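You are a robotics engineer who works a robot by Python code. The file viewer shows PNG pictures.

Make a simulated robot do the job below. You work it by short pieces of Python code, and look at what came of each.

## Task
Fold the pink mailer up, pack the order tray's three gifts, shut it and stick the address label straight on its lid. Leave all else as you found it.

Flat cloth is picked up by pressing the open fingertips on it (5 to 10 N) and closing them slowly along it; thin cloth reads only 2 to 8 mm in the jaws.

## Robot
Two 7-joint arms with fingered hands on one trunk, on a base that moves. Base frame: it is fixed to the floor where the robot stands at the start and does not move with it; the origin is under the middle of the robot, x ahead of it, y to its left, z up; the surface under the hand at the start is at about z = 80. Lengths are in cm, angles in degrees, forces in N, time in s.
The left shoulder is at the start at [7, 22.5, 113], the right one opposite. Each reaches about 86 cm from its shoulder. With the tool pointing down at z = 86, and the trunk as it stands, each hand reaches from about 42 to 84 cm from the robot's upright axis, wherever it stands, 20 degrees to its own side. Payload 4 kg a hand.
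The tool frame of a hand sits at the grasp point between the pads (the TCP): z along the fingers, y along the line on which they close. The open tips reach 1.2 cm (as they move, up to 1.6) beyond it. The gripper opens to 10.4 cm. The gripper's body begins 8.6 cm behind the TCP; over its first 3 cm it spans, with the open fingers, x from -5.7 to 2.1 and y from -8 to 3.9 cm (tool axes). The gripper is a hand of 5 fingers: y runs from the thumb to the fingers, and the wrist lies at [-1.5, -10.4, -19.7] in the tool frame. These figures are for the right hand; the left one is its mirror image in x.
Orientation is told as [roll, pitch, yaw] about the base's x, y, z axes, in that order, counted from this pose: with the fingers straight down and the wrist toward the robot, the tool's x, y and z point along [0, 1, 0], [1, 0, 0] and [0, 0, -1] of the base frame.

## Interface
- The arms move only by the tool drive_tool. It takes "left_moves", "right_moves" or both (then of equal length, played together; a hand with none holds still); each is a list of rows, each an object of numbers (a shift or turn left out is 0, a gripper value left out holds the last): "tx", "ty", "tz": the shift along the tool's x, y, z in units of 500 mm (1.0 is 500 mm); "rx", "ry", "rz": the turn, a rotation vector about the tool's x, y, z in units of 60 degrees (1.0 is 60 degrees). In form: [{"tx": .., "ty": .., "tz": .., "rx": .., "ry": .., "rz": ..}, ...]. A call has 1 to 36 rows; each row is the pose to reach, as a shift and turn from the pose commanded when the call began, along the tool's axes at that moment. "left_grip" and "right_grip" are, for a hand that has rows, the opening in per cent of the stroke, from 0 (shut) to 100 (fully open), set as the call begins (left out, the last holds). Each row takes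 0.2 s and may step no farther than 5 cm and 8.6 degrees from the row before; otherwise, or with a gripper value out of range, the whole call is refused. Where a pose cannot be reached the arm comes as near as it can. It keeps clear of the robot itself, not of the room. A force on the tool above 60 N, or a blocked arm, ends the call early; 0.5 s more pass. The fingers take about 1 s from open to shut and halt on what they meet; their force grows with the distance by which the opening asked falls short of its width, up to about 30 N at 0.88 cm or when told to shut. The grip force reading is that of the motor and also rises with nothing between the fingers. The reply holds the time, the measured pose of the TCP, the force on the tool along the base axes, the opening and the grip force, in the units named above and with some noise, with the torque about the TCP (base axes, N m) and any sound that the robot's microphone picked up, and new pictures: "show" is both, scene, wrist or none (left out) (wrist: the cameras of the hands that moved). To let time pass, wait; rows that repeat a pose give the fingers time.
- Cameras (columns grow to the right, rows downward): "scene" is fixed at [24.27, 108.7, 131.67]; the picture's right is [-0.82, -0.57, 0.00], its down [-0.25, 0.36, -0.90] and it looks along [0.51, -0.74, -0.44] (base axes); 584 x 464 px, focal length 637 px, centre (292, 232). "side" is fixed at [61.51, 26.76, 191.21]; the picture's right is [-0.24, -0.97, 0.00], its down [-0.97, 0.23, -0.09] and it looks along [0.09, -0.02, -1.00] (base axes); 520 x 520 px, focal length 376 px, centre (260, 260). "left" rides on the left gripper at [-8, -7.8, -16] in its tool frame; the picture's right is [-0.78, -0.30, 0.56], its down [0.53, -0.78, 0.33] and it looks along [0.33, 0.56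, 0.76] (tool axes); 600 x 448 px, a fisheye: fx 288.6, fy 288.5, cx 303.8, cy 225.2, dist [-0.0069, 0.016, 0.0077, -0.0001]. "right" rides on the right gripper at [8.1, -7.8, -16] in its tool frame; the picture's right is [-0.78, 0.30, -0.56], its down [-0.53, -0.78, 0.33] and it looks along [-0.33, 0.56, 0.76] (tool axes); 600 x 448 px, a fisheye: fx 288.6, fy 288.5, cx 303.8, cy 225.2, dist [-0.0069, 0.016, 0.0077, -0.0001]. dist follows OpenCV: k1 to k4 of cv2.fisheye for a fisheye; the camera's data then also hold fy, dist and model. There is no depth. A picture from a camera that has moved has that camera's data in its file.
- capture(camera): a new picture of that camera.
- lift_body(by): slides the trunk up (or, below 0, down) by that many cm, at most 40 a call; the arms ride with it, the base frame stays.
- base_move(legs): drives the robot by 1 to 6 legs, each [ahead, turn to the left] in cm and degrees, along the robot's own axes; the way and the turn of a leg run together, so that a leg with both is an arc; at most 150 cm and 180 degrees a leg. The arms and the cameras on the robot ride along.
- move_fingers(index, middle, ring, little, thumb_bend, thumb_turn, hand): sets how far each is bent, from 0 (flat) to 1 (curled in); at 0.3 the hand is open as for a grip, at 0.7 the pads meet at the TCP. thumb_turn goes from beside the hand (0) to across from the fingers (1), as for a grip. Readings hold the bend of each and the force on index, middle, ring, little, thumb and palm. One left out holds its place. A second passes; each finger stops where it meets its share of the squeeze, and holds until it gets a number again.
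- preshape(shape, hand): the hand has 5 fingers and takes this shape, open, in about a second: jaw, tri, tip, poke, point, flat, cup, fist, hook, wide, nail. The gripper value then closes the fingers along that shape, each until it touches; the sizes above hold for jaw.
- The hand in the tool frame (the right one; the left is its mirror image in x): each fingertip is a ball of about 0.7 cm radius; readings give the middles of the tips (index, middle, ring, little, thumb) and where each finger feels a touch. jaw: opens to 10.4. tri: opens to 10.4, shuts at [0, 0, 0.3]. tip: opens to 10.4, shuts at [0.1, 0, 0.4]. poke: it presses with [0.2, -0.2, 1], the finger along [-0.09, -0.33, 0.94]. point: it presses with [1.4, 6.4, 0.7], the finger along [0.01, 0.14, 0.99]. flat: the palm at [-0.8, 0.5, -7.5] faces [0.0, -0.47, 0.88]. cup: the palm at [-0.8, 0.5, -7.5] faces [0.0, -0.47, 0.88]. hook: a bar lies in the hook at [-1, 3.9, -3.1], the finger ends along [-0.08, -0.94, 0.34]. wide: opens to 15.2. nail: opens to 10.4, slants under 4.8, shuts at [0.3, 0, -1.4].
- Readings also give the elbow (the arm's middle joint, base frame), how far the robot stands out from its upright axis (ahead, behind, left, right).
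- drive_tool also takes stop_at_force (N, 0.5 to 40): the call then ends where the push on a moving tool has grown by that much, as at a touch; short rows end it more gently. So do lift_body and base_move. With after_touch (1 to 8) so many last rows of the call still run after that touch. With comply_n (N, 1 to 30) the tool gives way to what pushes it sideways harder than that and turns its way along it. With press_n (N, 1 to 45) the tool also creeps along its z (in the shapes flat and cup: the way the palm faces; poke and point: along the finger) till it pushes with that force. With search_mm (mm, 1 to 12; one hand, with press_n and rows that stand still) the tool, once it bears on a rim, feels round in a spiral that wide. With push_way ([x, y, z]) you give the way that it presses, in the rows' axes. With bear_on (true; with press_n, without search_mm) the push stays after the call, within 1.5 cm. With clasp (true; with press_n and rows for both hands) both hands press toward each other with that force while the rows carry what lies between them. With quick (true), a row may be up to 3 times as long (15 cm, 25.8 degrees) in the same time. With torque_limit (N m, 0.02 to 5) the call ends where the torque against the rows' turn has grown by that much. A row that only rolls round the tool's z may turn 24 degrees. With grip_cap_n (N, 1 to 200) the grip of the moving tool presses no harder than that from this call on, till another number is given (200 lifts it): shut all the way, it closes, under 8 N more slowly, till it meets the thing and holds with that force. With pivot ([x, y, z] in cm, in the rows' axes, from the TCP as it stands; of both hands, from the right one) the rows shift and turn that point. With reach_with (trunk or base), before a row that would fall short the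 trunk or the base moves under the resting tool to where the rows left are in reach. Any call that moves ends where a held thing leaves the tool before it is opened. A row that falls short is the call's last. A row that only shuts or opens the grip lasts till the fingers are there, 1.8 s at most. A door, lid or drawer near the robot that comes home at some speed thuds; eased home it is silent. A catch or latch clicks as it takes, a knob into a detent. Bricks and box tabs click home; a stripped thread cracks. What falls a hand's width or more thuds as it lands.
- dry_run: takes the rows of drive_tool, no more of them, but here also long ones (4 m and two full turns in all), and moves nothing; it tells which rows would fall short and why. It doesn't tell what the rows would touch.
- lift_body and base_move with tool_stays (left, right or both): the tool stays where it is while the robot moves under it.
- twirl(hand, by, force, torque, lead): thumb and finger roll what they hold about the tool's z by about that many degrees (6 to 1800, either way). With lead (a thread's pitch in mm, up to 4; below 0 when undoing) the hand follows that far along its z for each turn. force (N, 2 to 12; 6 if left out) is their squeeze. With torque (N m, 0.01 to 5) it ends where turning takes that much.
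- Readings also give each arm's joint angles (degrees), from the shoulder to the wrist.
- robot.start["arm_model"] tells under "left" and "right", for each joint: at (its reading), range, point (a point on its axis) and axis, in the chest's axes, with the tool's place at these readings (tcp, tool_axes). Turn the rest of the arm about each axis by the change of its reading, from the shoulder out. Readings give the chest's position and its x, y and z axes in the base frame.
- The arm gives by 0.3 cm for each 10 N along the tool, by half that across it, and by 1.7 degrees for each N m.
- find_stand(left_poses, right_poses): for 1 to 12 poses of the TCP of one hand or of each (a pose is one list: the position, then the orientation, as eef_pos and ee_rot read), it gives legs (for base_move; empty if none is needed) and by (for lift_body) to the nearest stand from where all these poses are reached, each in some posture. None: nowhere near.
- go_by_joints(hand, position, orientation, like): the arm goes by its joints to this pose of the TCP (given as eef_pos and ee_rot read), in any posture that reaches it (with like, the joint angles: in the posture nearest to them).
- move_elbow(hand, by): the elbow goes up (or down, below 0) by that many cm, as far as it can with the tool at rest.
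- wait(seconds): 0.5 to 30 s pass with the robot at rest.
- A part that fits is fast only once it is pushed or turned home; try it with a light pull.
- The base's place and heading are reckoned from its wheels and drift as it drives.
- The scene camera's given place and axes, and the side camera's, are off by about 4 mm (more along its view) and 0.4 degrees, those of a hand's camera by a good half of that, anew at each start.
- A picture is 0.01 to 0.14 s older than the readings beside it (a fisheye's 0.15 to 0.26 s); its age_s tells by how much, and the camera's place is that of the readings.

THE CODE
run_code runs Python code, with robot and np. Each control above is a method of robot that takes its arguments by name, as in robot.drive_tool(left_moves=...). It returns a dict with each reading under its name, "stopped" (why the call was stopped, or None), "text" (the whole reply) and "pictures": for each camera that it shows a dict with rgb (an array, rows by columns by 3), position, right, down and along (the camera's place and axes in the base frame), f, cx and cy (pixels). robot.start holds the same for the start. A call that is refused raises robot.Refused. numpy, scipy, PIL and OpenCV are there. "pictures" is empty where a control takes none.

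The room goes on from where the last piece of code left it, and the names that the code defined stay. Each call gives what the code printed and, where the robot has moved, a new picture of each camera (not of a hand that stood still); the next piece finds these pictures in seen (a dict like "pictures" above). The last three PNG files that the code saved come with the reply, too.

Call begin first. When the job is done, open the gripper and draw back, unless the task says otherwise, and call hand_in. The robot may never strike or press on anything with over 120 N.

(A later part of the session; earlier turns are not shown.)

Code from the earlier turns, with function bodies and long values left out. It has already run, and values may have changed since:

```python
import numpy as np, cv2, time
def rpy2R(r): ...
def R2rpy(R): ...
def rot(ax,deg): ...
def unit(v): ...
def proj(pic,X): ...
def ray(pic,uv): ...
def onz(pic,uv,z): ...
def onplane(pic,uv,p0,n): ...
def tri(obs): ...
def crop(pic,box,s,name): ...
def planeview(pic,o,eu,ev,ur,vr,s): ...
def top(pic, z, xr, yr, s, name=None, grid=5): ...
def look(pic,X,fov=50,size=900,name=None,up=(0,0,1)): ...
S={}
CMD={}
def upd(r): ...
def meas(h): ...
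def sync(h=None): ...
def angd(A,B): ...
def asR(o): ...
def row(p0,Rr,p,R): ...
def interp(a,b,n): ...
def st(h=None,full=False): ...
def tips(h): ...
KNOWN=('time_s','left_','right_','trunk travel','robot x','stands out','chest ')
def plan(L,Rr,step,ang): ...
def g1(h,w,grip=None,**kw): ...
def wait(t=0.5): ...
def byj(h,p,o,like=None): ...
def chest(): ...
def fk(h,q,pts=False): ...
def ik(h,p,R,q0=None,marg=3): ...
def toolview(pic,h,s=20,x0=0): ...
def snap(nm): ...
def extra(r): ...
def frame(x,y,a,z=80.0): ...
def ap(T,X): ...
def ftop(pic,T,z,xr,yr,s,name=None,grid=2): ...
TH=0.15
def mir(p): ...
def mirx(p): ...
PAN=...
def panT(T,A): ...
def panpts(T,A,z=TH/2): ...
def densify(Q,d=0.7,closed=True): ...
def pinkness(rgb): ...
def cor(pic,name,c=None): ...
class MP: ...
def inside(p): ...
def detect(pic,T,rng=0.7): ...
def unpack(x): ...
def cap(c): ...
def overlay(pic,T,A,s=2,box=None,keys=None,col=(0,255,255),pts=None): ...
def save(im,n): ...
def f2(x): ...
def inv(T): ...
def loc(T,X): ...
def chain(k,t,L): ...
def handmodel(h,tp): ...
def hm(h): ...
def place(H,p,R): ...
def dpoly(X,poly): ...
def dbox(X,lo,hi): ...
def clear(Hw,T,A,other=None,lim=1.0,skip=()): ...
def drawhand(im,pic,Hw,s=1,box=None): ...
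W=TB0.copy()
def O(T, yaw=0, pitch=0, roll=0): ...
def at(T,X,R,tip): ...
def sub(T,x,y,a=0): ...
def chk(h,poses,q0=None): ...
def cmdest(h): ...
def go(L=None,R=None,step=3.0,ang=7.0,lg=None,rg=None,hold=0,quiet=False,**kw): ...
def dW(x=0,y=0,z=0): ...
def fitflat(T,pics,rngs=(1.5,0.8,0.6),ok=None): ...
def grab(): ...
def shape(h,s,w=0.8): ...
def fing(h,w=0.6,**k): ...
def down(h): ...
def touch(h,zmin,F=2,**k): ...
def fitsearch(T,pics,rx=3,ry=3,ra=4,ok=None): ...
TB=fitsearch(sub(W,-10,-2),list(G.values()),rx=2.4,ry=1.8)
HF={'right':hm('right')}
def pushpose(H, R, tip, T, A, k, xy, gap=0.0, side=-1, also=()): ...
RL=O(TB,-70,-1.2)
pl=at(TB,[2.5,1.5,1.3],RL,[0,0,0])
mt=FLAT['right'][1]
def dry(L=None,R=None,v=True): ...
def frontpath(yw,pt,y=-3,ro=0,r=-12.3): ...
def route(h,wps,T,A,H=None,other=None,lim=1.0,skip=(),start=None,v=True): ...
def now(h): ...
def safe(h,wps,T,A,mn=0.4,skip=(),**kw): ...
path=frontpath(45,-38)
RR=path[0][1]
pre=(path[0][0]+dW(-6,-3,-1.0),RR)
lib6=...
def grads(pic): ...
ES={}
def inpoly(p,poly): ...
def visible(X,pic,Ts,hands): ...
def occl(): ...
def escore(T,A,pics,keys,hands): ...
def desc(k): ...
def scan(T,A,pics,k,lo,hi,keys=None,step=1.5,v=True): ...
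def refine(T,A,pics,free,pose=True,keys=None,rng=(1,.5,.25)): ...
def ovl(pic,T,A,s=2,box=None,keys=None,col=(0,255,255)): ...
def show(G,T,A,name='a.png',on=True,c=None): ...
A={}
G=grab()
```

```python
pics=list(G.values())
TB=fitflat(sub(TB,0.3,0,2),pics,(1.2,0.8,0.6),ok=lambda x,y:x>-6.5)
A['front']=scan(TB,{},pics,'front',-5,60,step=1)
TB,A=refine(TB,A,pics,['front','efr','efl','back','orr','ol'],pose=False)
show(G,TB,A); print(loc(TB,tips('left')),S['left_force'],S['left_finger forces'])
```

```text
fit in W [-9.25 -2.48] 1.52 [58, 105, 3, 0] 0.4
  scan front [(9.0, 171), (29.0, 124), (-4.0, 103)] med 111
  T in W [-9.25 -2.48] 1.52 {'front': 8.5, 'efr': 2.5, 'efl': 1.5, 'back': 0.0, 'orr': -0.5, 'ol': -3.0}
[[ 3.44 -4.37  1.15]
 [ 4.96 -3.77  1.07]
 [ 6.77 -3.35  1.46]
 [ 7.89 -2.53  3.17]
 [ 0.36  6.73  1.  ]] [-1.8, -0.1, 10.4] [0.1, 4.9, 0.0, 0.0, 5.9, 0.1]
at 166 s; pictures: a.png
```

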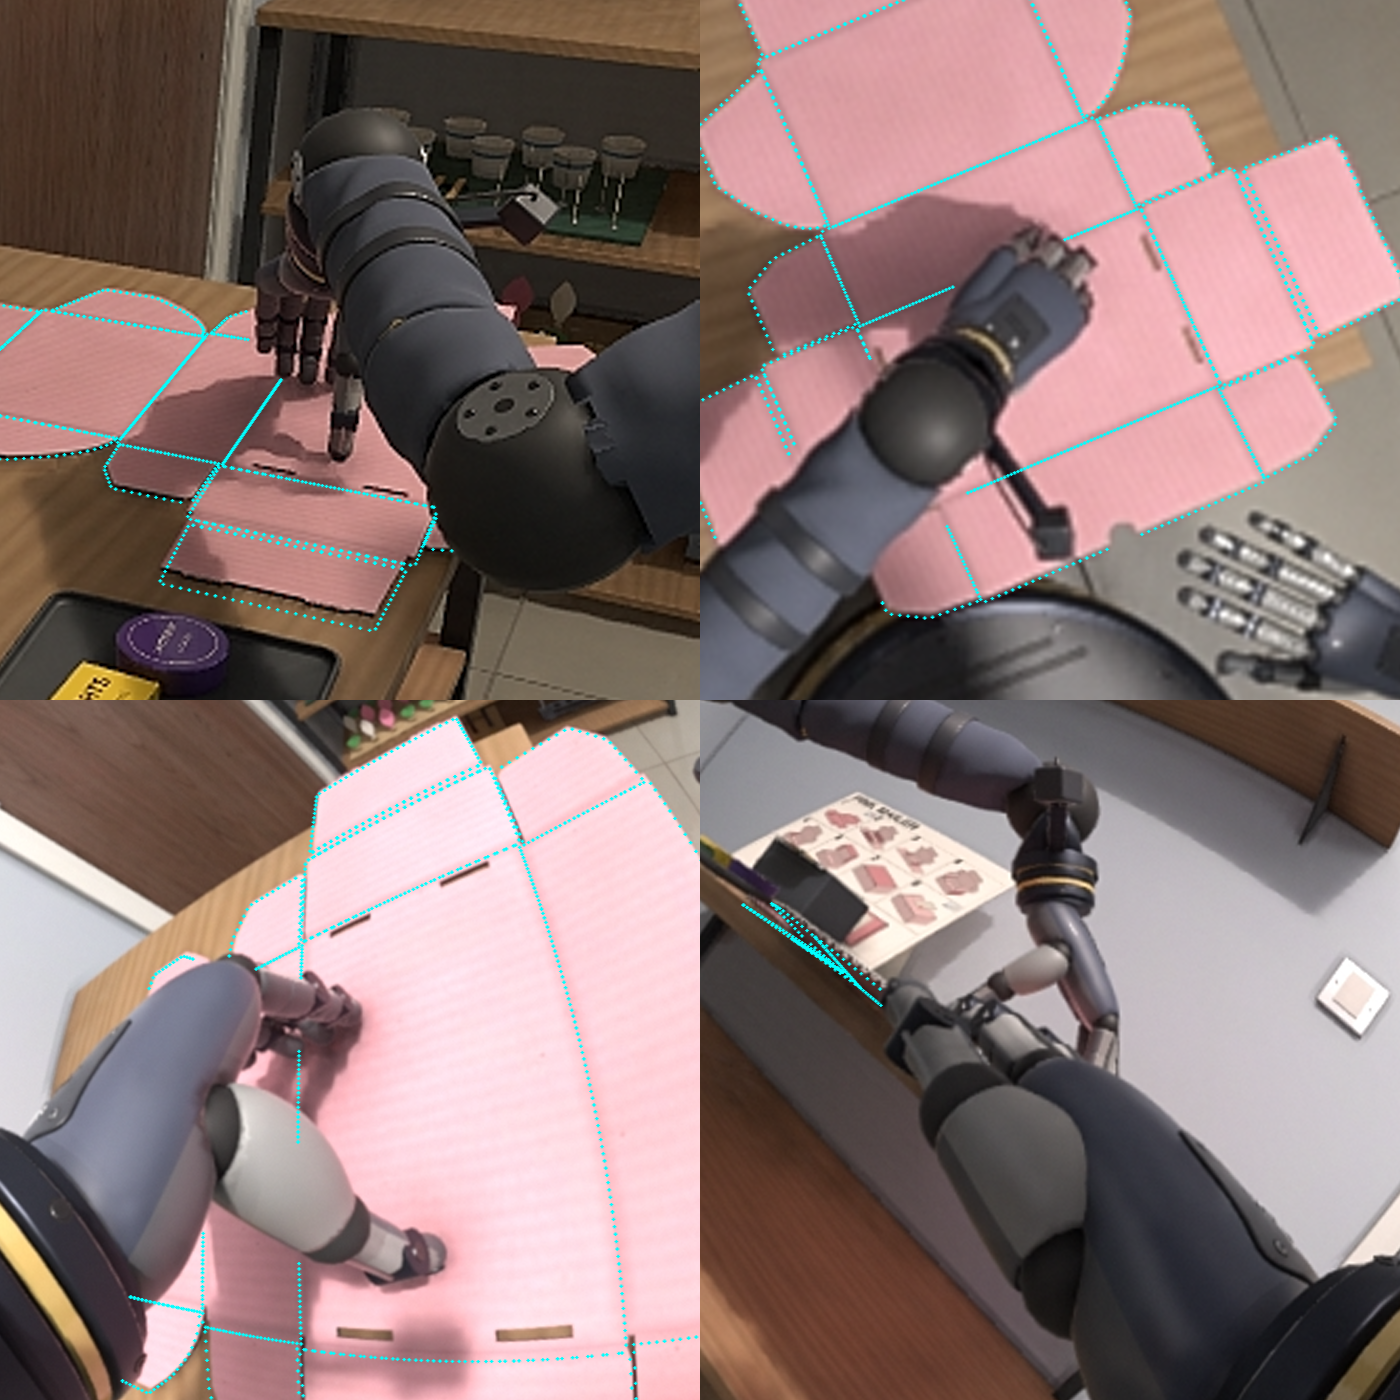

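```python
go(L=(None,None),hold=3,press_n=16,bear_on=True)
def frontp(th,yw=45,pt=-38,y=3.6,r=-12.2,gap=0):
    return pushpose(HF['right'],O(W,yw,pt),mt,TB,dict(front=th),'front',(r,y),gap,also=('efr','efl'))
p0=frontp(8,gap=0.8)
print(route('right',[frontp(t) for t in (30,60,90,120,140)],None,{},other=now('left'),lim=2,start=p0))
safe('right',[(np.r_[CMD['right'][0][:2],p0[0][2]-0.5],None),(p0[0]+dW(-4,0,-0.5),p0[1]),p0],TB,A)
LOG=[]
for th in (20,35,50,65,80,95):
    go(R=frontp(th),step=0.4,stop_at_force=12,quiet=True); r=wait(0.5); print(th,S['right_force'],S['right_finger forces'],S['left_force'],loc(TB,tips('right')[1]))
G1=grab(); pics=list(G1.values()); T2=fitflat(TB,pics,(1.2,0.8,0.6),ok=lambda x,y:x>-6.5); a1=scan(T2,A,pics,'front',50,120,step=1)
show(G1,T2,{**A,'front':a1},'b.png')
```

```text
>> left_touch: [-, [0.93, 6.17, 1.15], -, -, [-0.38, -6.36, 0.79]]
L p [61.89  1.48 81.41] rpy [  0.2  -1.5 -63.4] F [-2.7 -0.1 15.9] w 9.19 ff [0.0, 5.2, 0.1, 0.0, 10.3, 0.0] j [ 56  20 -68  92  63 -61  -8]
  route r {'table': (1.76, 'ri3', 0), 'other': (2.77, 'mi3', 4)}
{'table': (1.76, 'ri3', 0), 'other': (2.77, 'mi3', 4)}
  route r {'front': (0.67, 'mi3', 2)}
   >> left_touch: [-, [0.91, 6.14, 1.26], -, -, [-0.27, -6.27, 0.84]]
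R p [42.27 -3.71 71.34] rpy [ -0.3 -38.2  53.1] F [0.5 0.3 0.7] w 9.61 ff [0.1, 0.0, 0.1, 0.1, 0.0, 0.1] j [-40  15  -7 121  86 -31 -86]
   >> left_touch: [-, [0.9, 6.17, 1.03], -, -, [-0.4, -6.17, 0.8]] | right_touch: [-, -, [-3.63, 10.04, -2.49], -, -]
   >> left_touch: [-, [0.88, 6.23, 1.08], -, -, [-0.35, -6.24, 0.89]] | right_touch: [-, -, [-3.55, 10.18, -2.31], -, -]
20 [0.2, 0.7, -1.4] [0.0, 0.0, 0.6, 0.0, 0.0, 0.0] [-2.0, -0.1, 15.1] [-12.1    3.63   0.31]
   >> left_touch: [-, [0.78, 6.26, 1.2], -, -, [-0.41, -6.32, 0.87]] | right_touch: [-, -, [-3.77, 10.0, -2.77], -, -]
   >> left_touch: [-, [0.88, 6.27, 1.16], -, -, [-0.3, -6.22, 0.8]] | right_touch: [-, -, [-3.71, 10.42, -2.15], -, -]
35 [-1.5, -0.5, -3.9] [0.0, 0.1, 4.2, 0.1, 0.1, 0.0] [-0.4, 0.7, 14.3] [-11.69   3.6    1.64]
   >> left_touch: [-, [0.61, 6.2, 1.08], -, -, [-0.42, -6.32, 0.81]] | right_touch: [-, -, [-3.67, 10.32, -2.04], -, -]
   >> left_touch: [-, [0.7, 6.2, 1.07], -, -, [-0.42, -6.29, 0.8]] | right_touch: [-, -, [-3.68, 10.51, -2.28], -, -]
50 [-2.6, -0.2, -5.4] [0.0, 0.0, 6.0, 0.0, 0.0, 0.1] [0.1, -0.9, 17.3] [-11.01   3.52   2.78]
   >> left_touch: [-, [0.73, 6.32, 1.06], -, -, [-0.38, -6.29, 0.78]] | right_touch: [-, -, [-3.63, 10.58, -2.63], -, -]
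   >> left_touch: [-, [0.97, 6.18, 1.03], -, -, [-0.35, -6.3, 0.83]] | right_touch: [-, -, [-3.79, 10.98, -3.13], -, -]
65 [-3.2, -0.1, -2.6] [0.1, 0.1, 3.9, 0.1, 0.1, 0.0] [-0.2, -0.9, 13.6] [-10.26   3.59   4.05]
   >> left_touch: [-, [0.77, 6.21, 1.21], -, -, [-0.4, -6.39, 0.82]] | right_touch: [-, -, [-3.78, 10.64, -2.59], -, -]
   >> left_touch: [-, [0.85, 6.19, 1.19], -, -, [-0.39, -6.34, 0.77]] | right_touch: [-, -, [-3.75, 10.73, -2.52], -, -]
80 [-4.0, -1.3, 1.7] [0.1, 0.0, 3.0, 0.0, 0.0, 0.0] [0.0, -0.9, 15.5] [-9.02  3.53  5.12]
   >> left_touch: [-, [0.8, 6.17, 1.05], -, -, [-0.25, -6.26, 0.84]] | right_touch: [-, -, [-3.61, 10.36, -2.23], -, -]
   >> left_touch: [-, [0.8, 6.21, 1.22], -, -, [-0.35, -6.25, 0.77]] | right_touch: [-, -, [-3.72, 10.31, -2.21], -, -]
95 [-3.2, -0.7, 1.8] [0.0, 0.0, 3.6, 0.1, 0.0, 0.1] [1.6, -1.2, 16.0] [-7.59  3.64  5.47]
fit in W [-9.19 -2.55] 1.59 [59, 103, 37, 0] 0.45
  scan front [(85.0, 180), (96.0, 180), (93.0, 167)] med 112
at 184 s; pictures: scene, right, side, b.png
```

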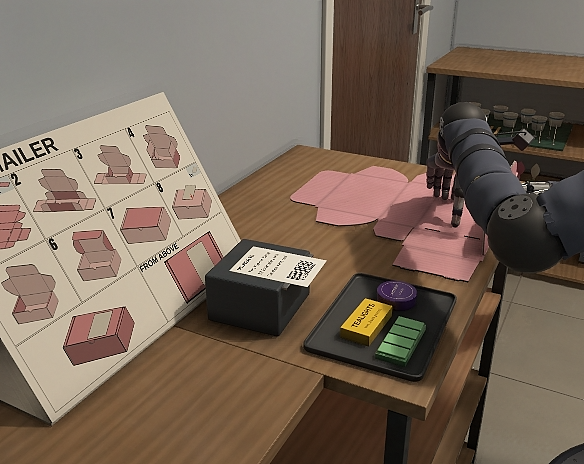

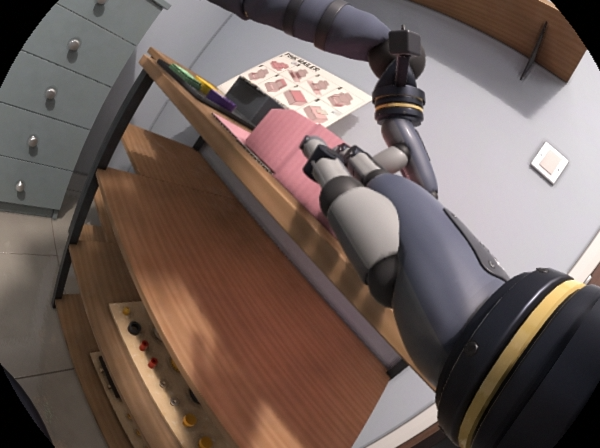

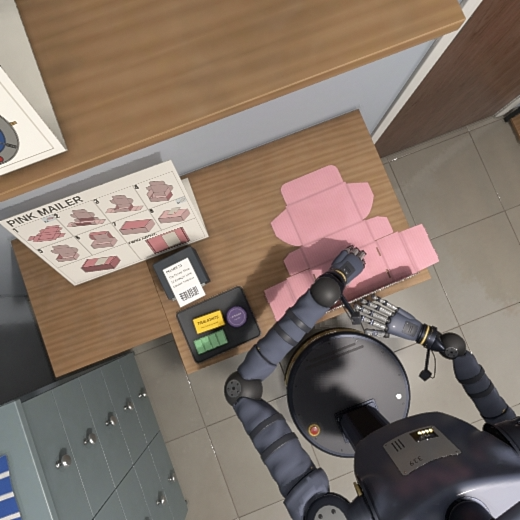

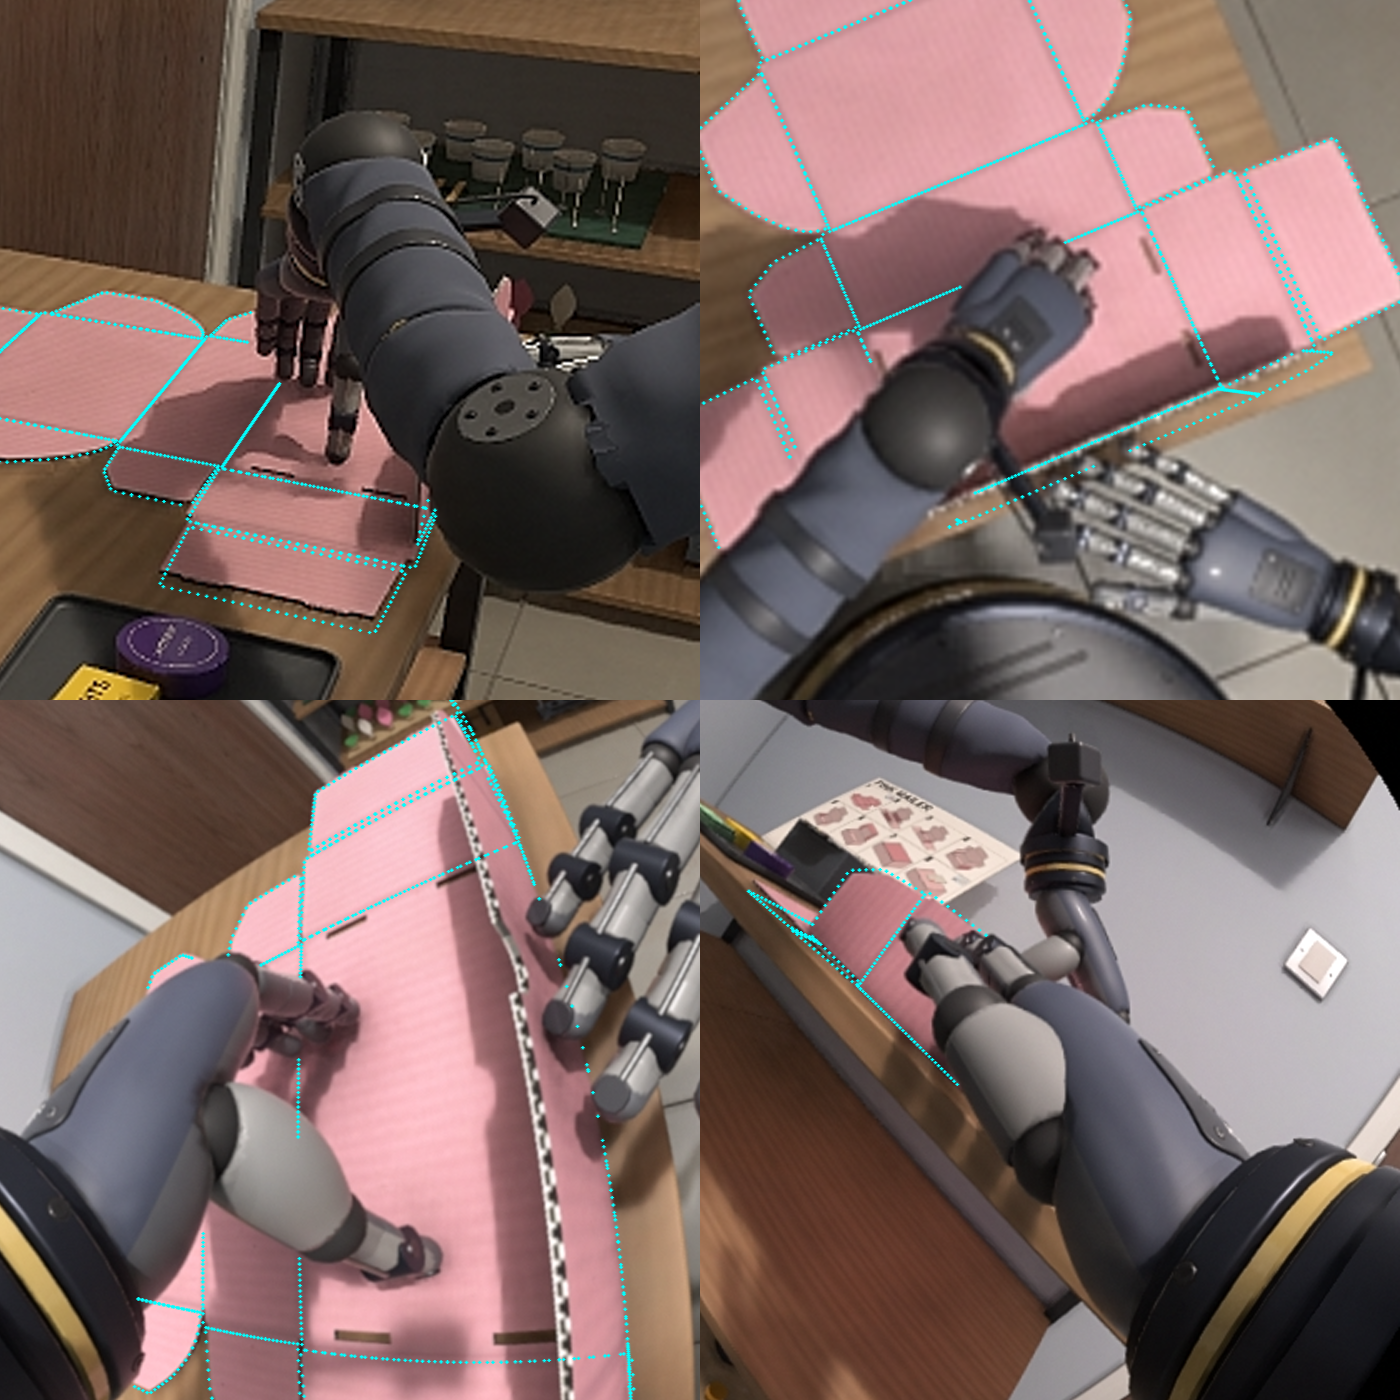

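```python
_extra2=extra
TOUCH=False
def extra(r):
    out=[l for l in r['text'].split('\n') if l.strip() and not l.startswith(KNOWN) and 'joints allow' not in l]
    out=[l.replace('; the commanded pose now lies on the row\'s line, as far along as the tool got','') for l in out]
    if TOUCH: out+=[l for l in r['text'].split('\n') if l.startswith(('left_touch','right_touch'))]
    if out: print('   >>',' | '.join(out))
TB=T2; A={'front':96}
for th in (85,75,65,55,45):
    go(R=frontp(th),step=0.5,quiet=True); r=wait(0.5); print(th,S['right_force'],S['right_finger forces'])
go(R=(CMD['right'][0]+dW(-4,0,-0.5),None)); wait(1)
G=grab(); pics=list(G.values()); A['front']=scan(TB,A,pics,'front',20,90,step=1); show(G,TB,A)
```

```text
85 [-1.4, -1.0, 0.4] [0.0, 0.1, 1.5, 0.0, 0.0, 0.1]
75 [-0.8, -1.0, -0.3] [0.0, 0.0, 1.3, 0.0, 0.0, 0.0]
65 [0.1, 0.9, -0.5] [0.0, 0.0, 0.0, 0.1, 0.0, 0.0]
55 [-0.4, -0.5, 0.7] [0.0, 0.1, 0.0, 0.0, 0.0, 0.1]
45 [0.9, 0.2, 0.6] [0.0, 0.0, 0.0, 0.0, 0.0, 0.0]
R p [39.34 -4.05 74.6 ] rpy [ -0.2 -38.3  52.9] F [-0.1  0.7 -0.9] w 9.61 ff [0.0, 0.1, 0.1, 0.1, 0.0, 0.0] j [-47  18  -7 129  84 -28 -84]
  scan front [(70.0, 171), (67.0, 152), (88.0, 144)] med 80
at 194 s; pictures: scene, right, side, a.png
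```

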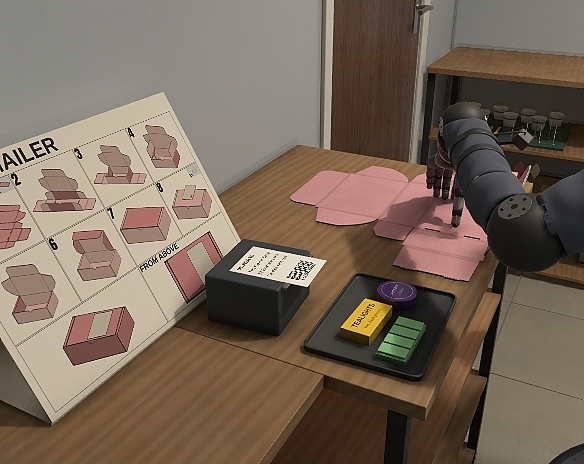

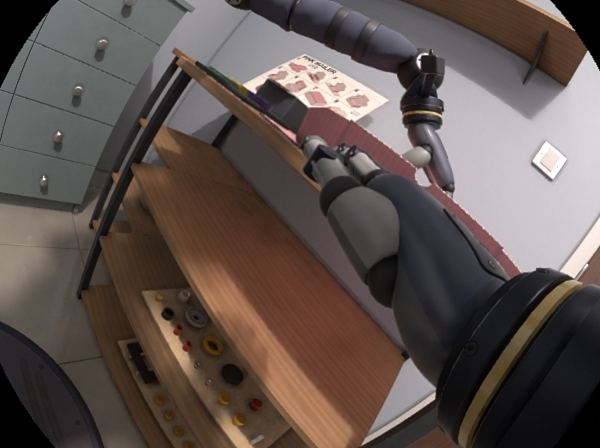

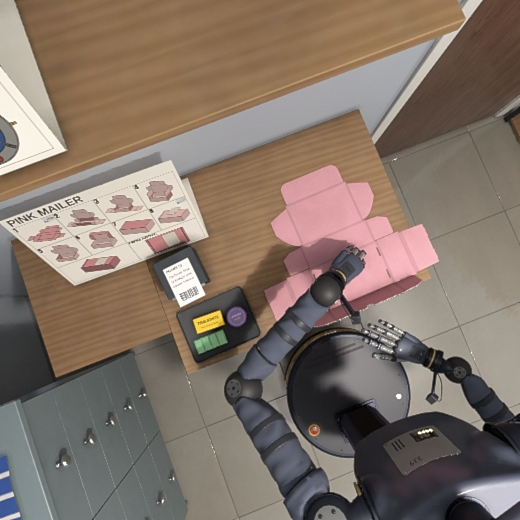

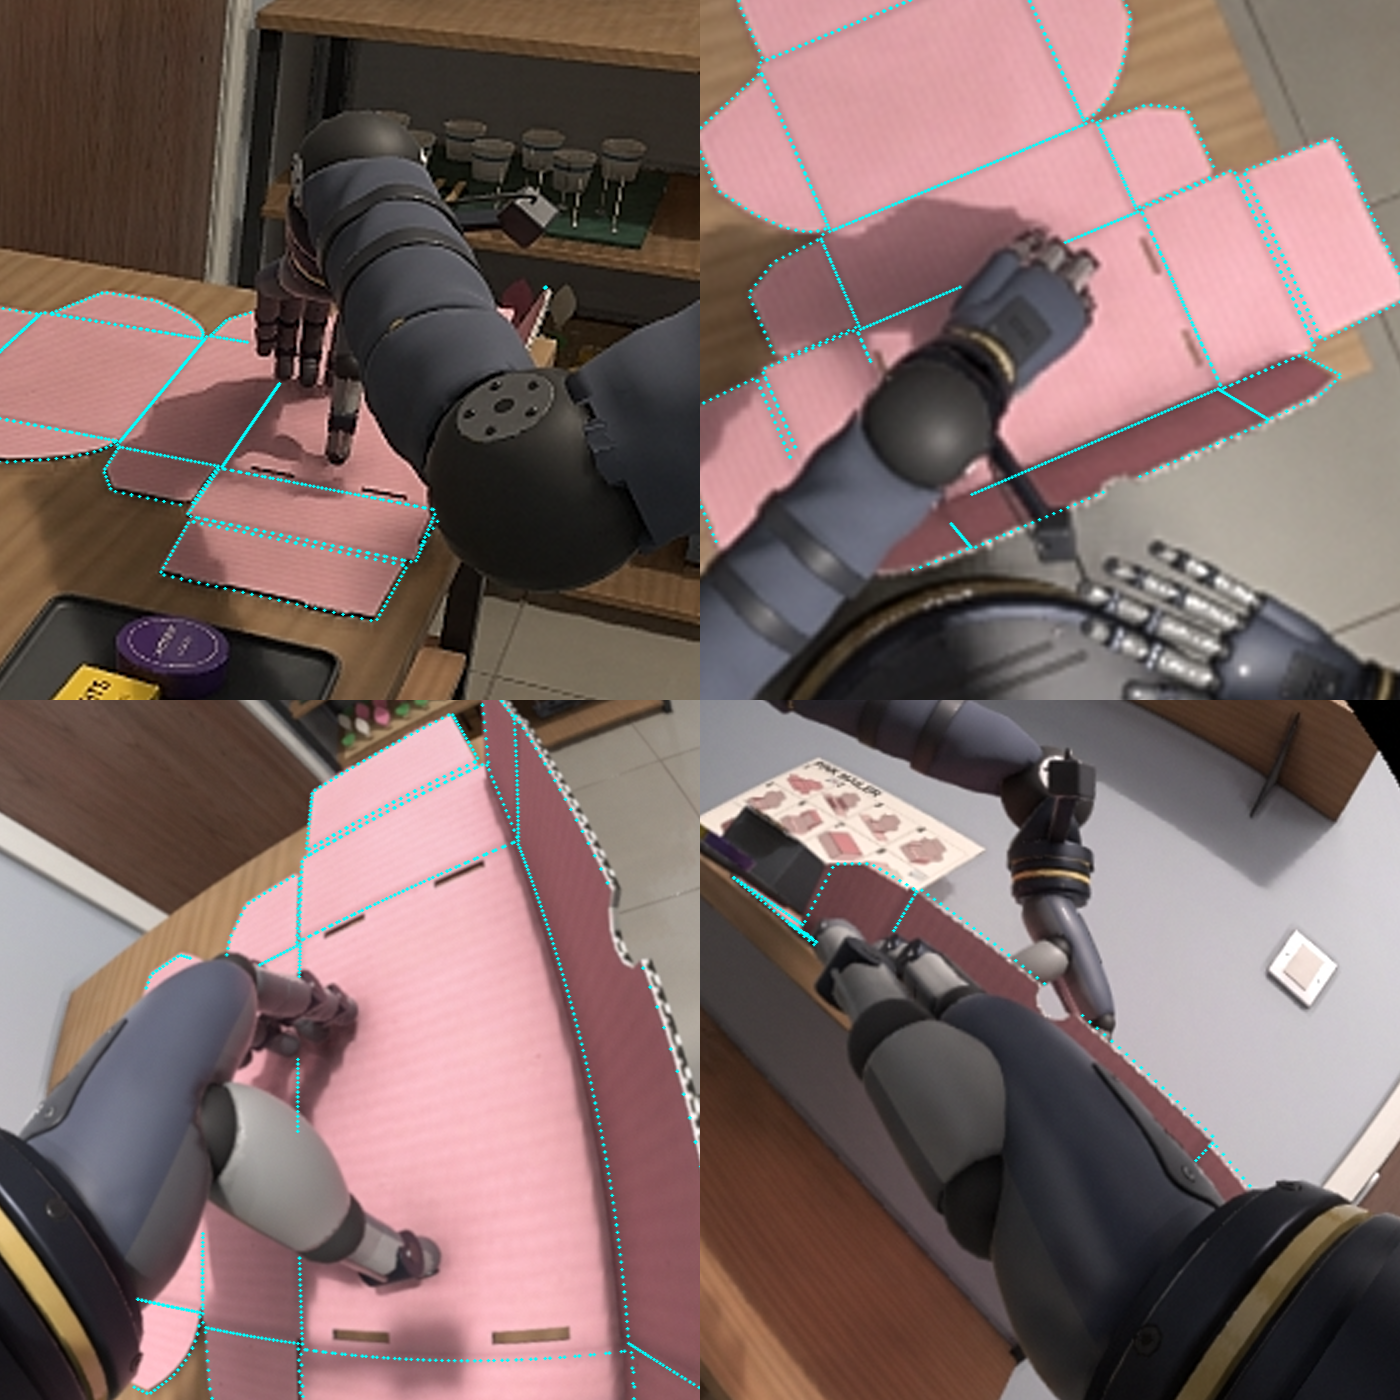

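```python
go(R=[frontp(60)],step=1.0,quiet=True)
go(R=[frontp(t) for t in (70,80,90,100,107,114)],step=0.45,stop_at_force=12); wait(0.5); print(S['right_force'],S['right_finger forces'])
G1=grab(); pics=list(G1.values()); a1=scan(TB,A,pics,'front',100,130,step=1)
go(R=[frontp(t) for t in (100,85,70,60)],step=0.6,quiet=True); go(R=(CMD['right'][0]+dW(-3,0,0),None),quiet=True)
G=grab(); pics=list(G.values()); A['front']=scan(TB,A,pics,'front',75,100,step=0.5)
wait(15)
G=grab(); pics=list(G.values()); A['front']=scan(TB,A,pics,'front',75,100,step=0.5); show(G,TB,A)
```

```text
R p [48.78 -2.58 77.99] rpy [ -0.4 -38.2  53.5] F [-3.2 -0.1 -0.6] w 9.61 ff [0.0, 0.0, 2.8, 0.0, 0.0, 0.0] j [-28  14  -5 128  65 -39 -58]
[-3.3, -0.8, 0.9] [0.0, 0.1, 0.3, 2.0, 0.0, 0.0]
  scan front [(110.0, 174), (107.0, 154), (100.0, 103)] med 98
  scan front [(80.5, 222), (85.0, 209), (87.0, 200)] med 166
  scan front [(80.5, 219), (85.0, 207), (87.5, 194)] med 162
at 223 s; pictures: scene, right, side, a.png
```

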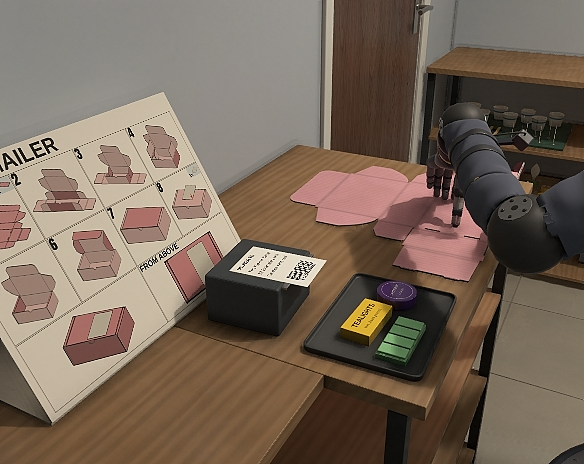

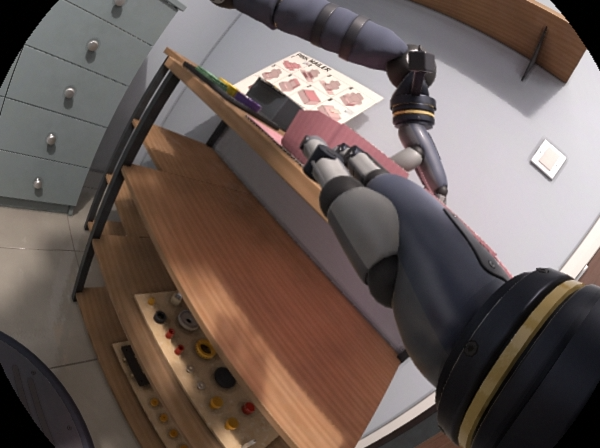

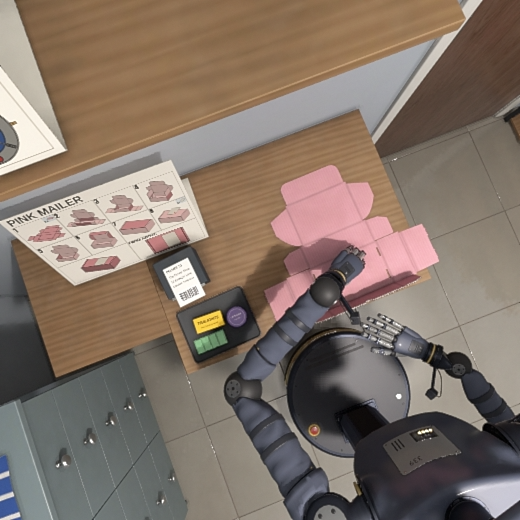

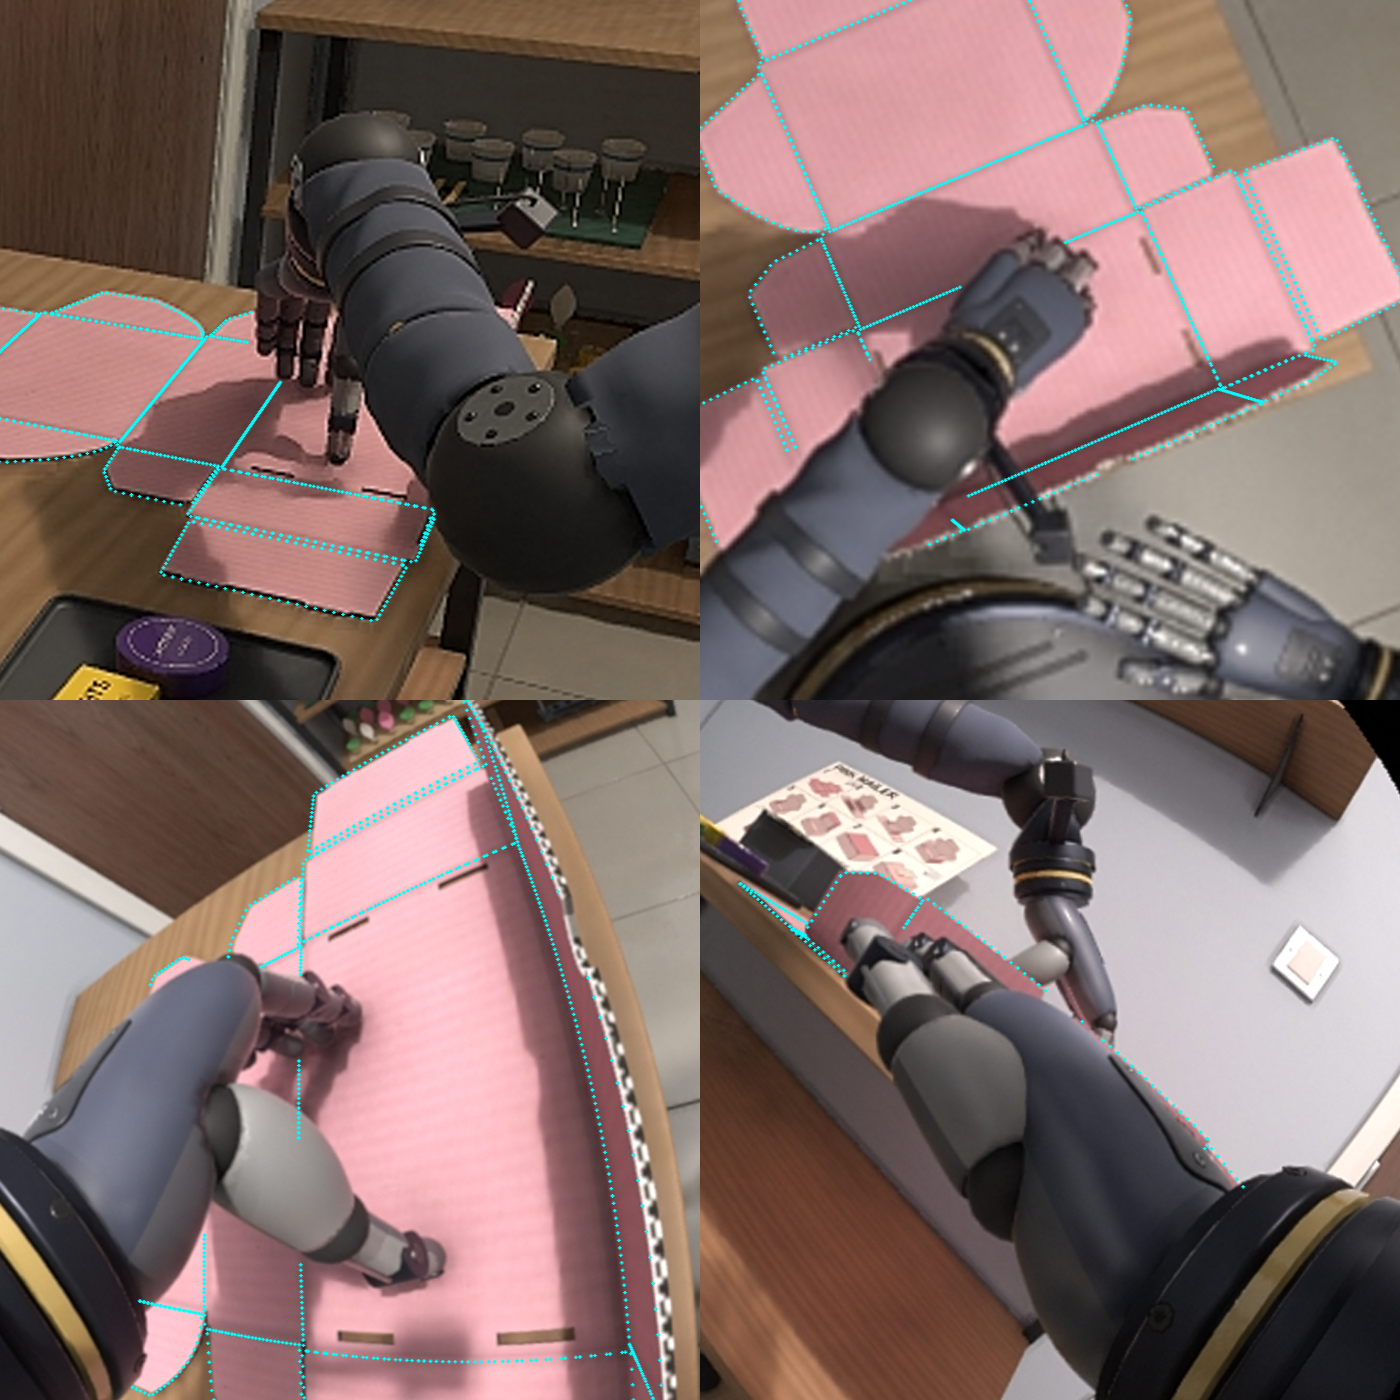

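```python
kw=dict(yw=30,pt=-35,y=2.3,r=-12.0)
wp=[frontp(t,**kw) for t in (65,80,90,100,110,117,123)]
print(route('right',wp,None,{},other=now('left'),lim=2))
if dry(R=wp):
    go(R=wp[0],step=1.0,quiet=True)
    go(R=wp[1:],step=0.45,stop_at_force=12); wait(0.5); print(S['right_force'],S['right_finger forces'])
    G1=grab(); pics=list(G1.values()); a1=scan(TB,A,pics,'front',105,135,step=1)
    go(R=wp[-2::-1],step=0.6,quiet=True)
    G=grab(); pics=list(G.values()); A['front']=scan(TB,A,pics,'front',80,100,step=0.5); show(G,TB,A)
```

```text
route r {}
{}
  dry: every row is in reach
R p [48.82 -2.43 77.53] rpy [ -0.4 -35.5  38. ] F [-4.1 -0.8  1.2] w 9.61 ff [0.1, 0.0, 3.8, 0.1, 0.1, 0.0] j [-32  12 -13 131  28 -27 -27]
[-3.6, -1.6, 0.5] [0.0, 0.0, 3.5, 0.1, 0.1, 0.1]
  scan front [(121.0, 175), (118.0, 168), (133.0, 101)] med 100
  scan front [(87.5, 156), (85.5, 143), (96.5, 124)] med 120
at 234 s; pictures: scene, right, side, a.png
```

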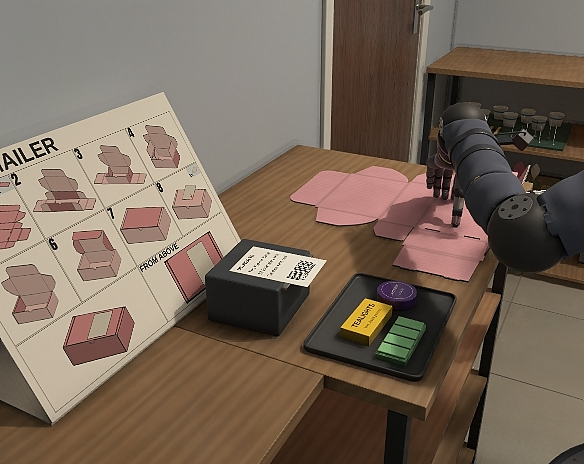

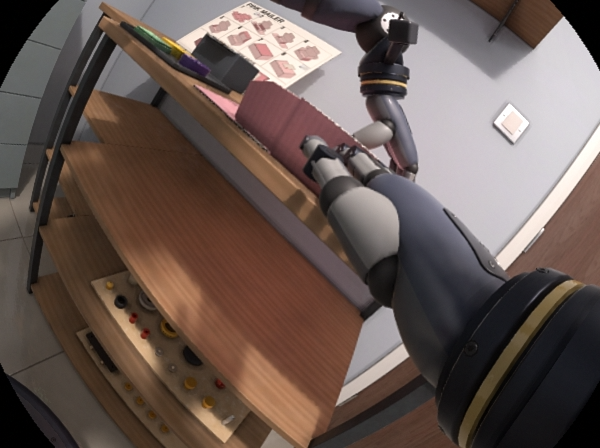

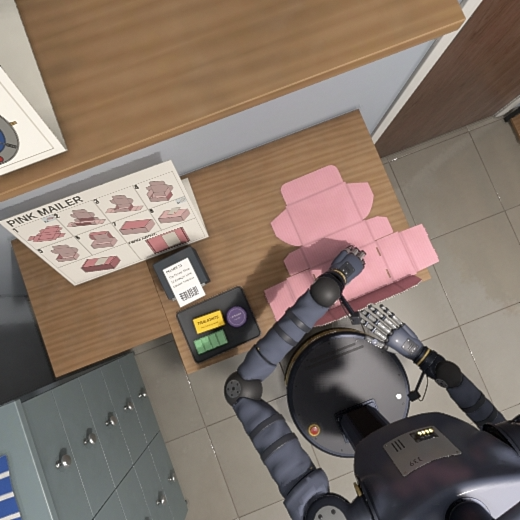

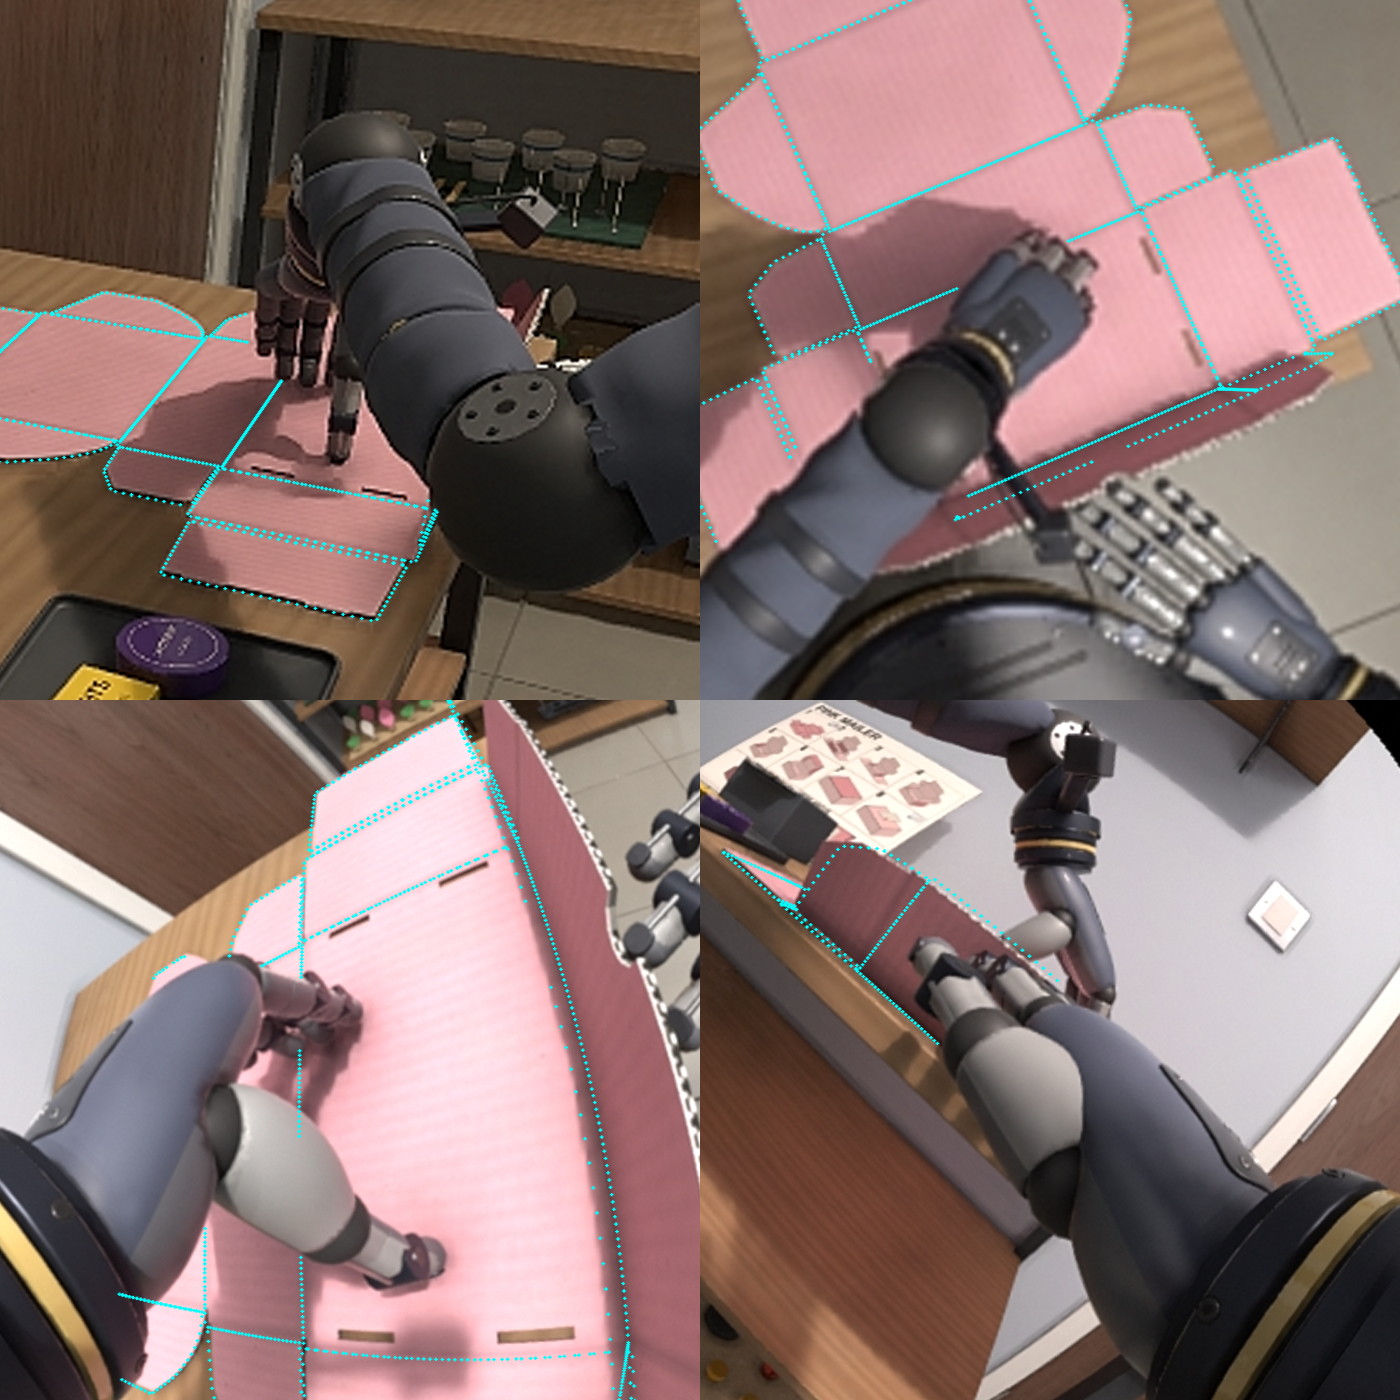

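```python
TOUCH=True
r=wait(0.5); print(S['right_finger forces'],loc(TB,tips('right')))
a=scan(TB,A,pics,'front',55,84,step=0.5)
show(G1,TB,{'front':a1},'b.png',on=False)
go(R=(CMD['right'][0]+dW(-2.5,-1,0),None),step=0.5); wait(1)
G=grab(); pics=list(G.values()); A['front']=scan(TB,A,pics,'front',30,84,step=0.5); show(G,TB,A)
```

```text
>> left_touch: [-, [0.84, 6.15, 1.02], -, -, [-0.28, -6.3, 0.86]] | right_touch: [-, -, [-3.68, 10.49, -2.33], -, -]
[0.1, 0.0, 9.3, 0.0, 0.1, 0.0] [[-11.98   3.73   5.18]
 [ -9.98   2.37   5.33]
 [ -9.8   -0.1    5.24]
 [-10.78  -3.21   4.92]
 [-17.3    4.07   4.53]]
  scan front [(70.5, 197), (68.0, 159), (84.0, 127)] med 125
   >> left_touch: [-, [0.77, 6.14, 1.15], -, -, [-0.53, -6.3, 0.94]]
R p [41.4  -4.59 76.99] rpy [  0.4 -34.5  37.6] F [ 0.5 -0.2  0.2] w 9.61 ff [0.0, 0.1, 0.1, 0.0, 0.0, 0.1] j [-48  18 -14 136  29 -16 -29]
   >> left_touch: [-, [0.84, 6.2, 1.08], -, -, [-0.51, -6.26, 0.77]]
  scan front [(75.0, 177), (72.0, 143), (84.0, 126)] med 92
at 241 s; pictures: scene, right, side, b.png, a.png
```

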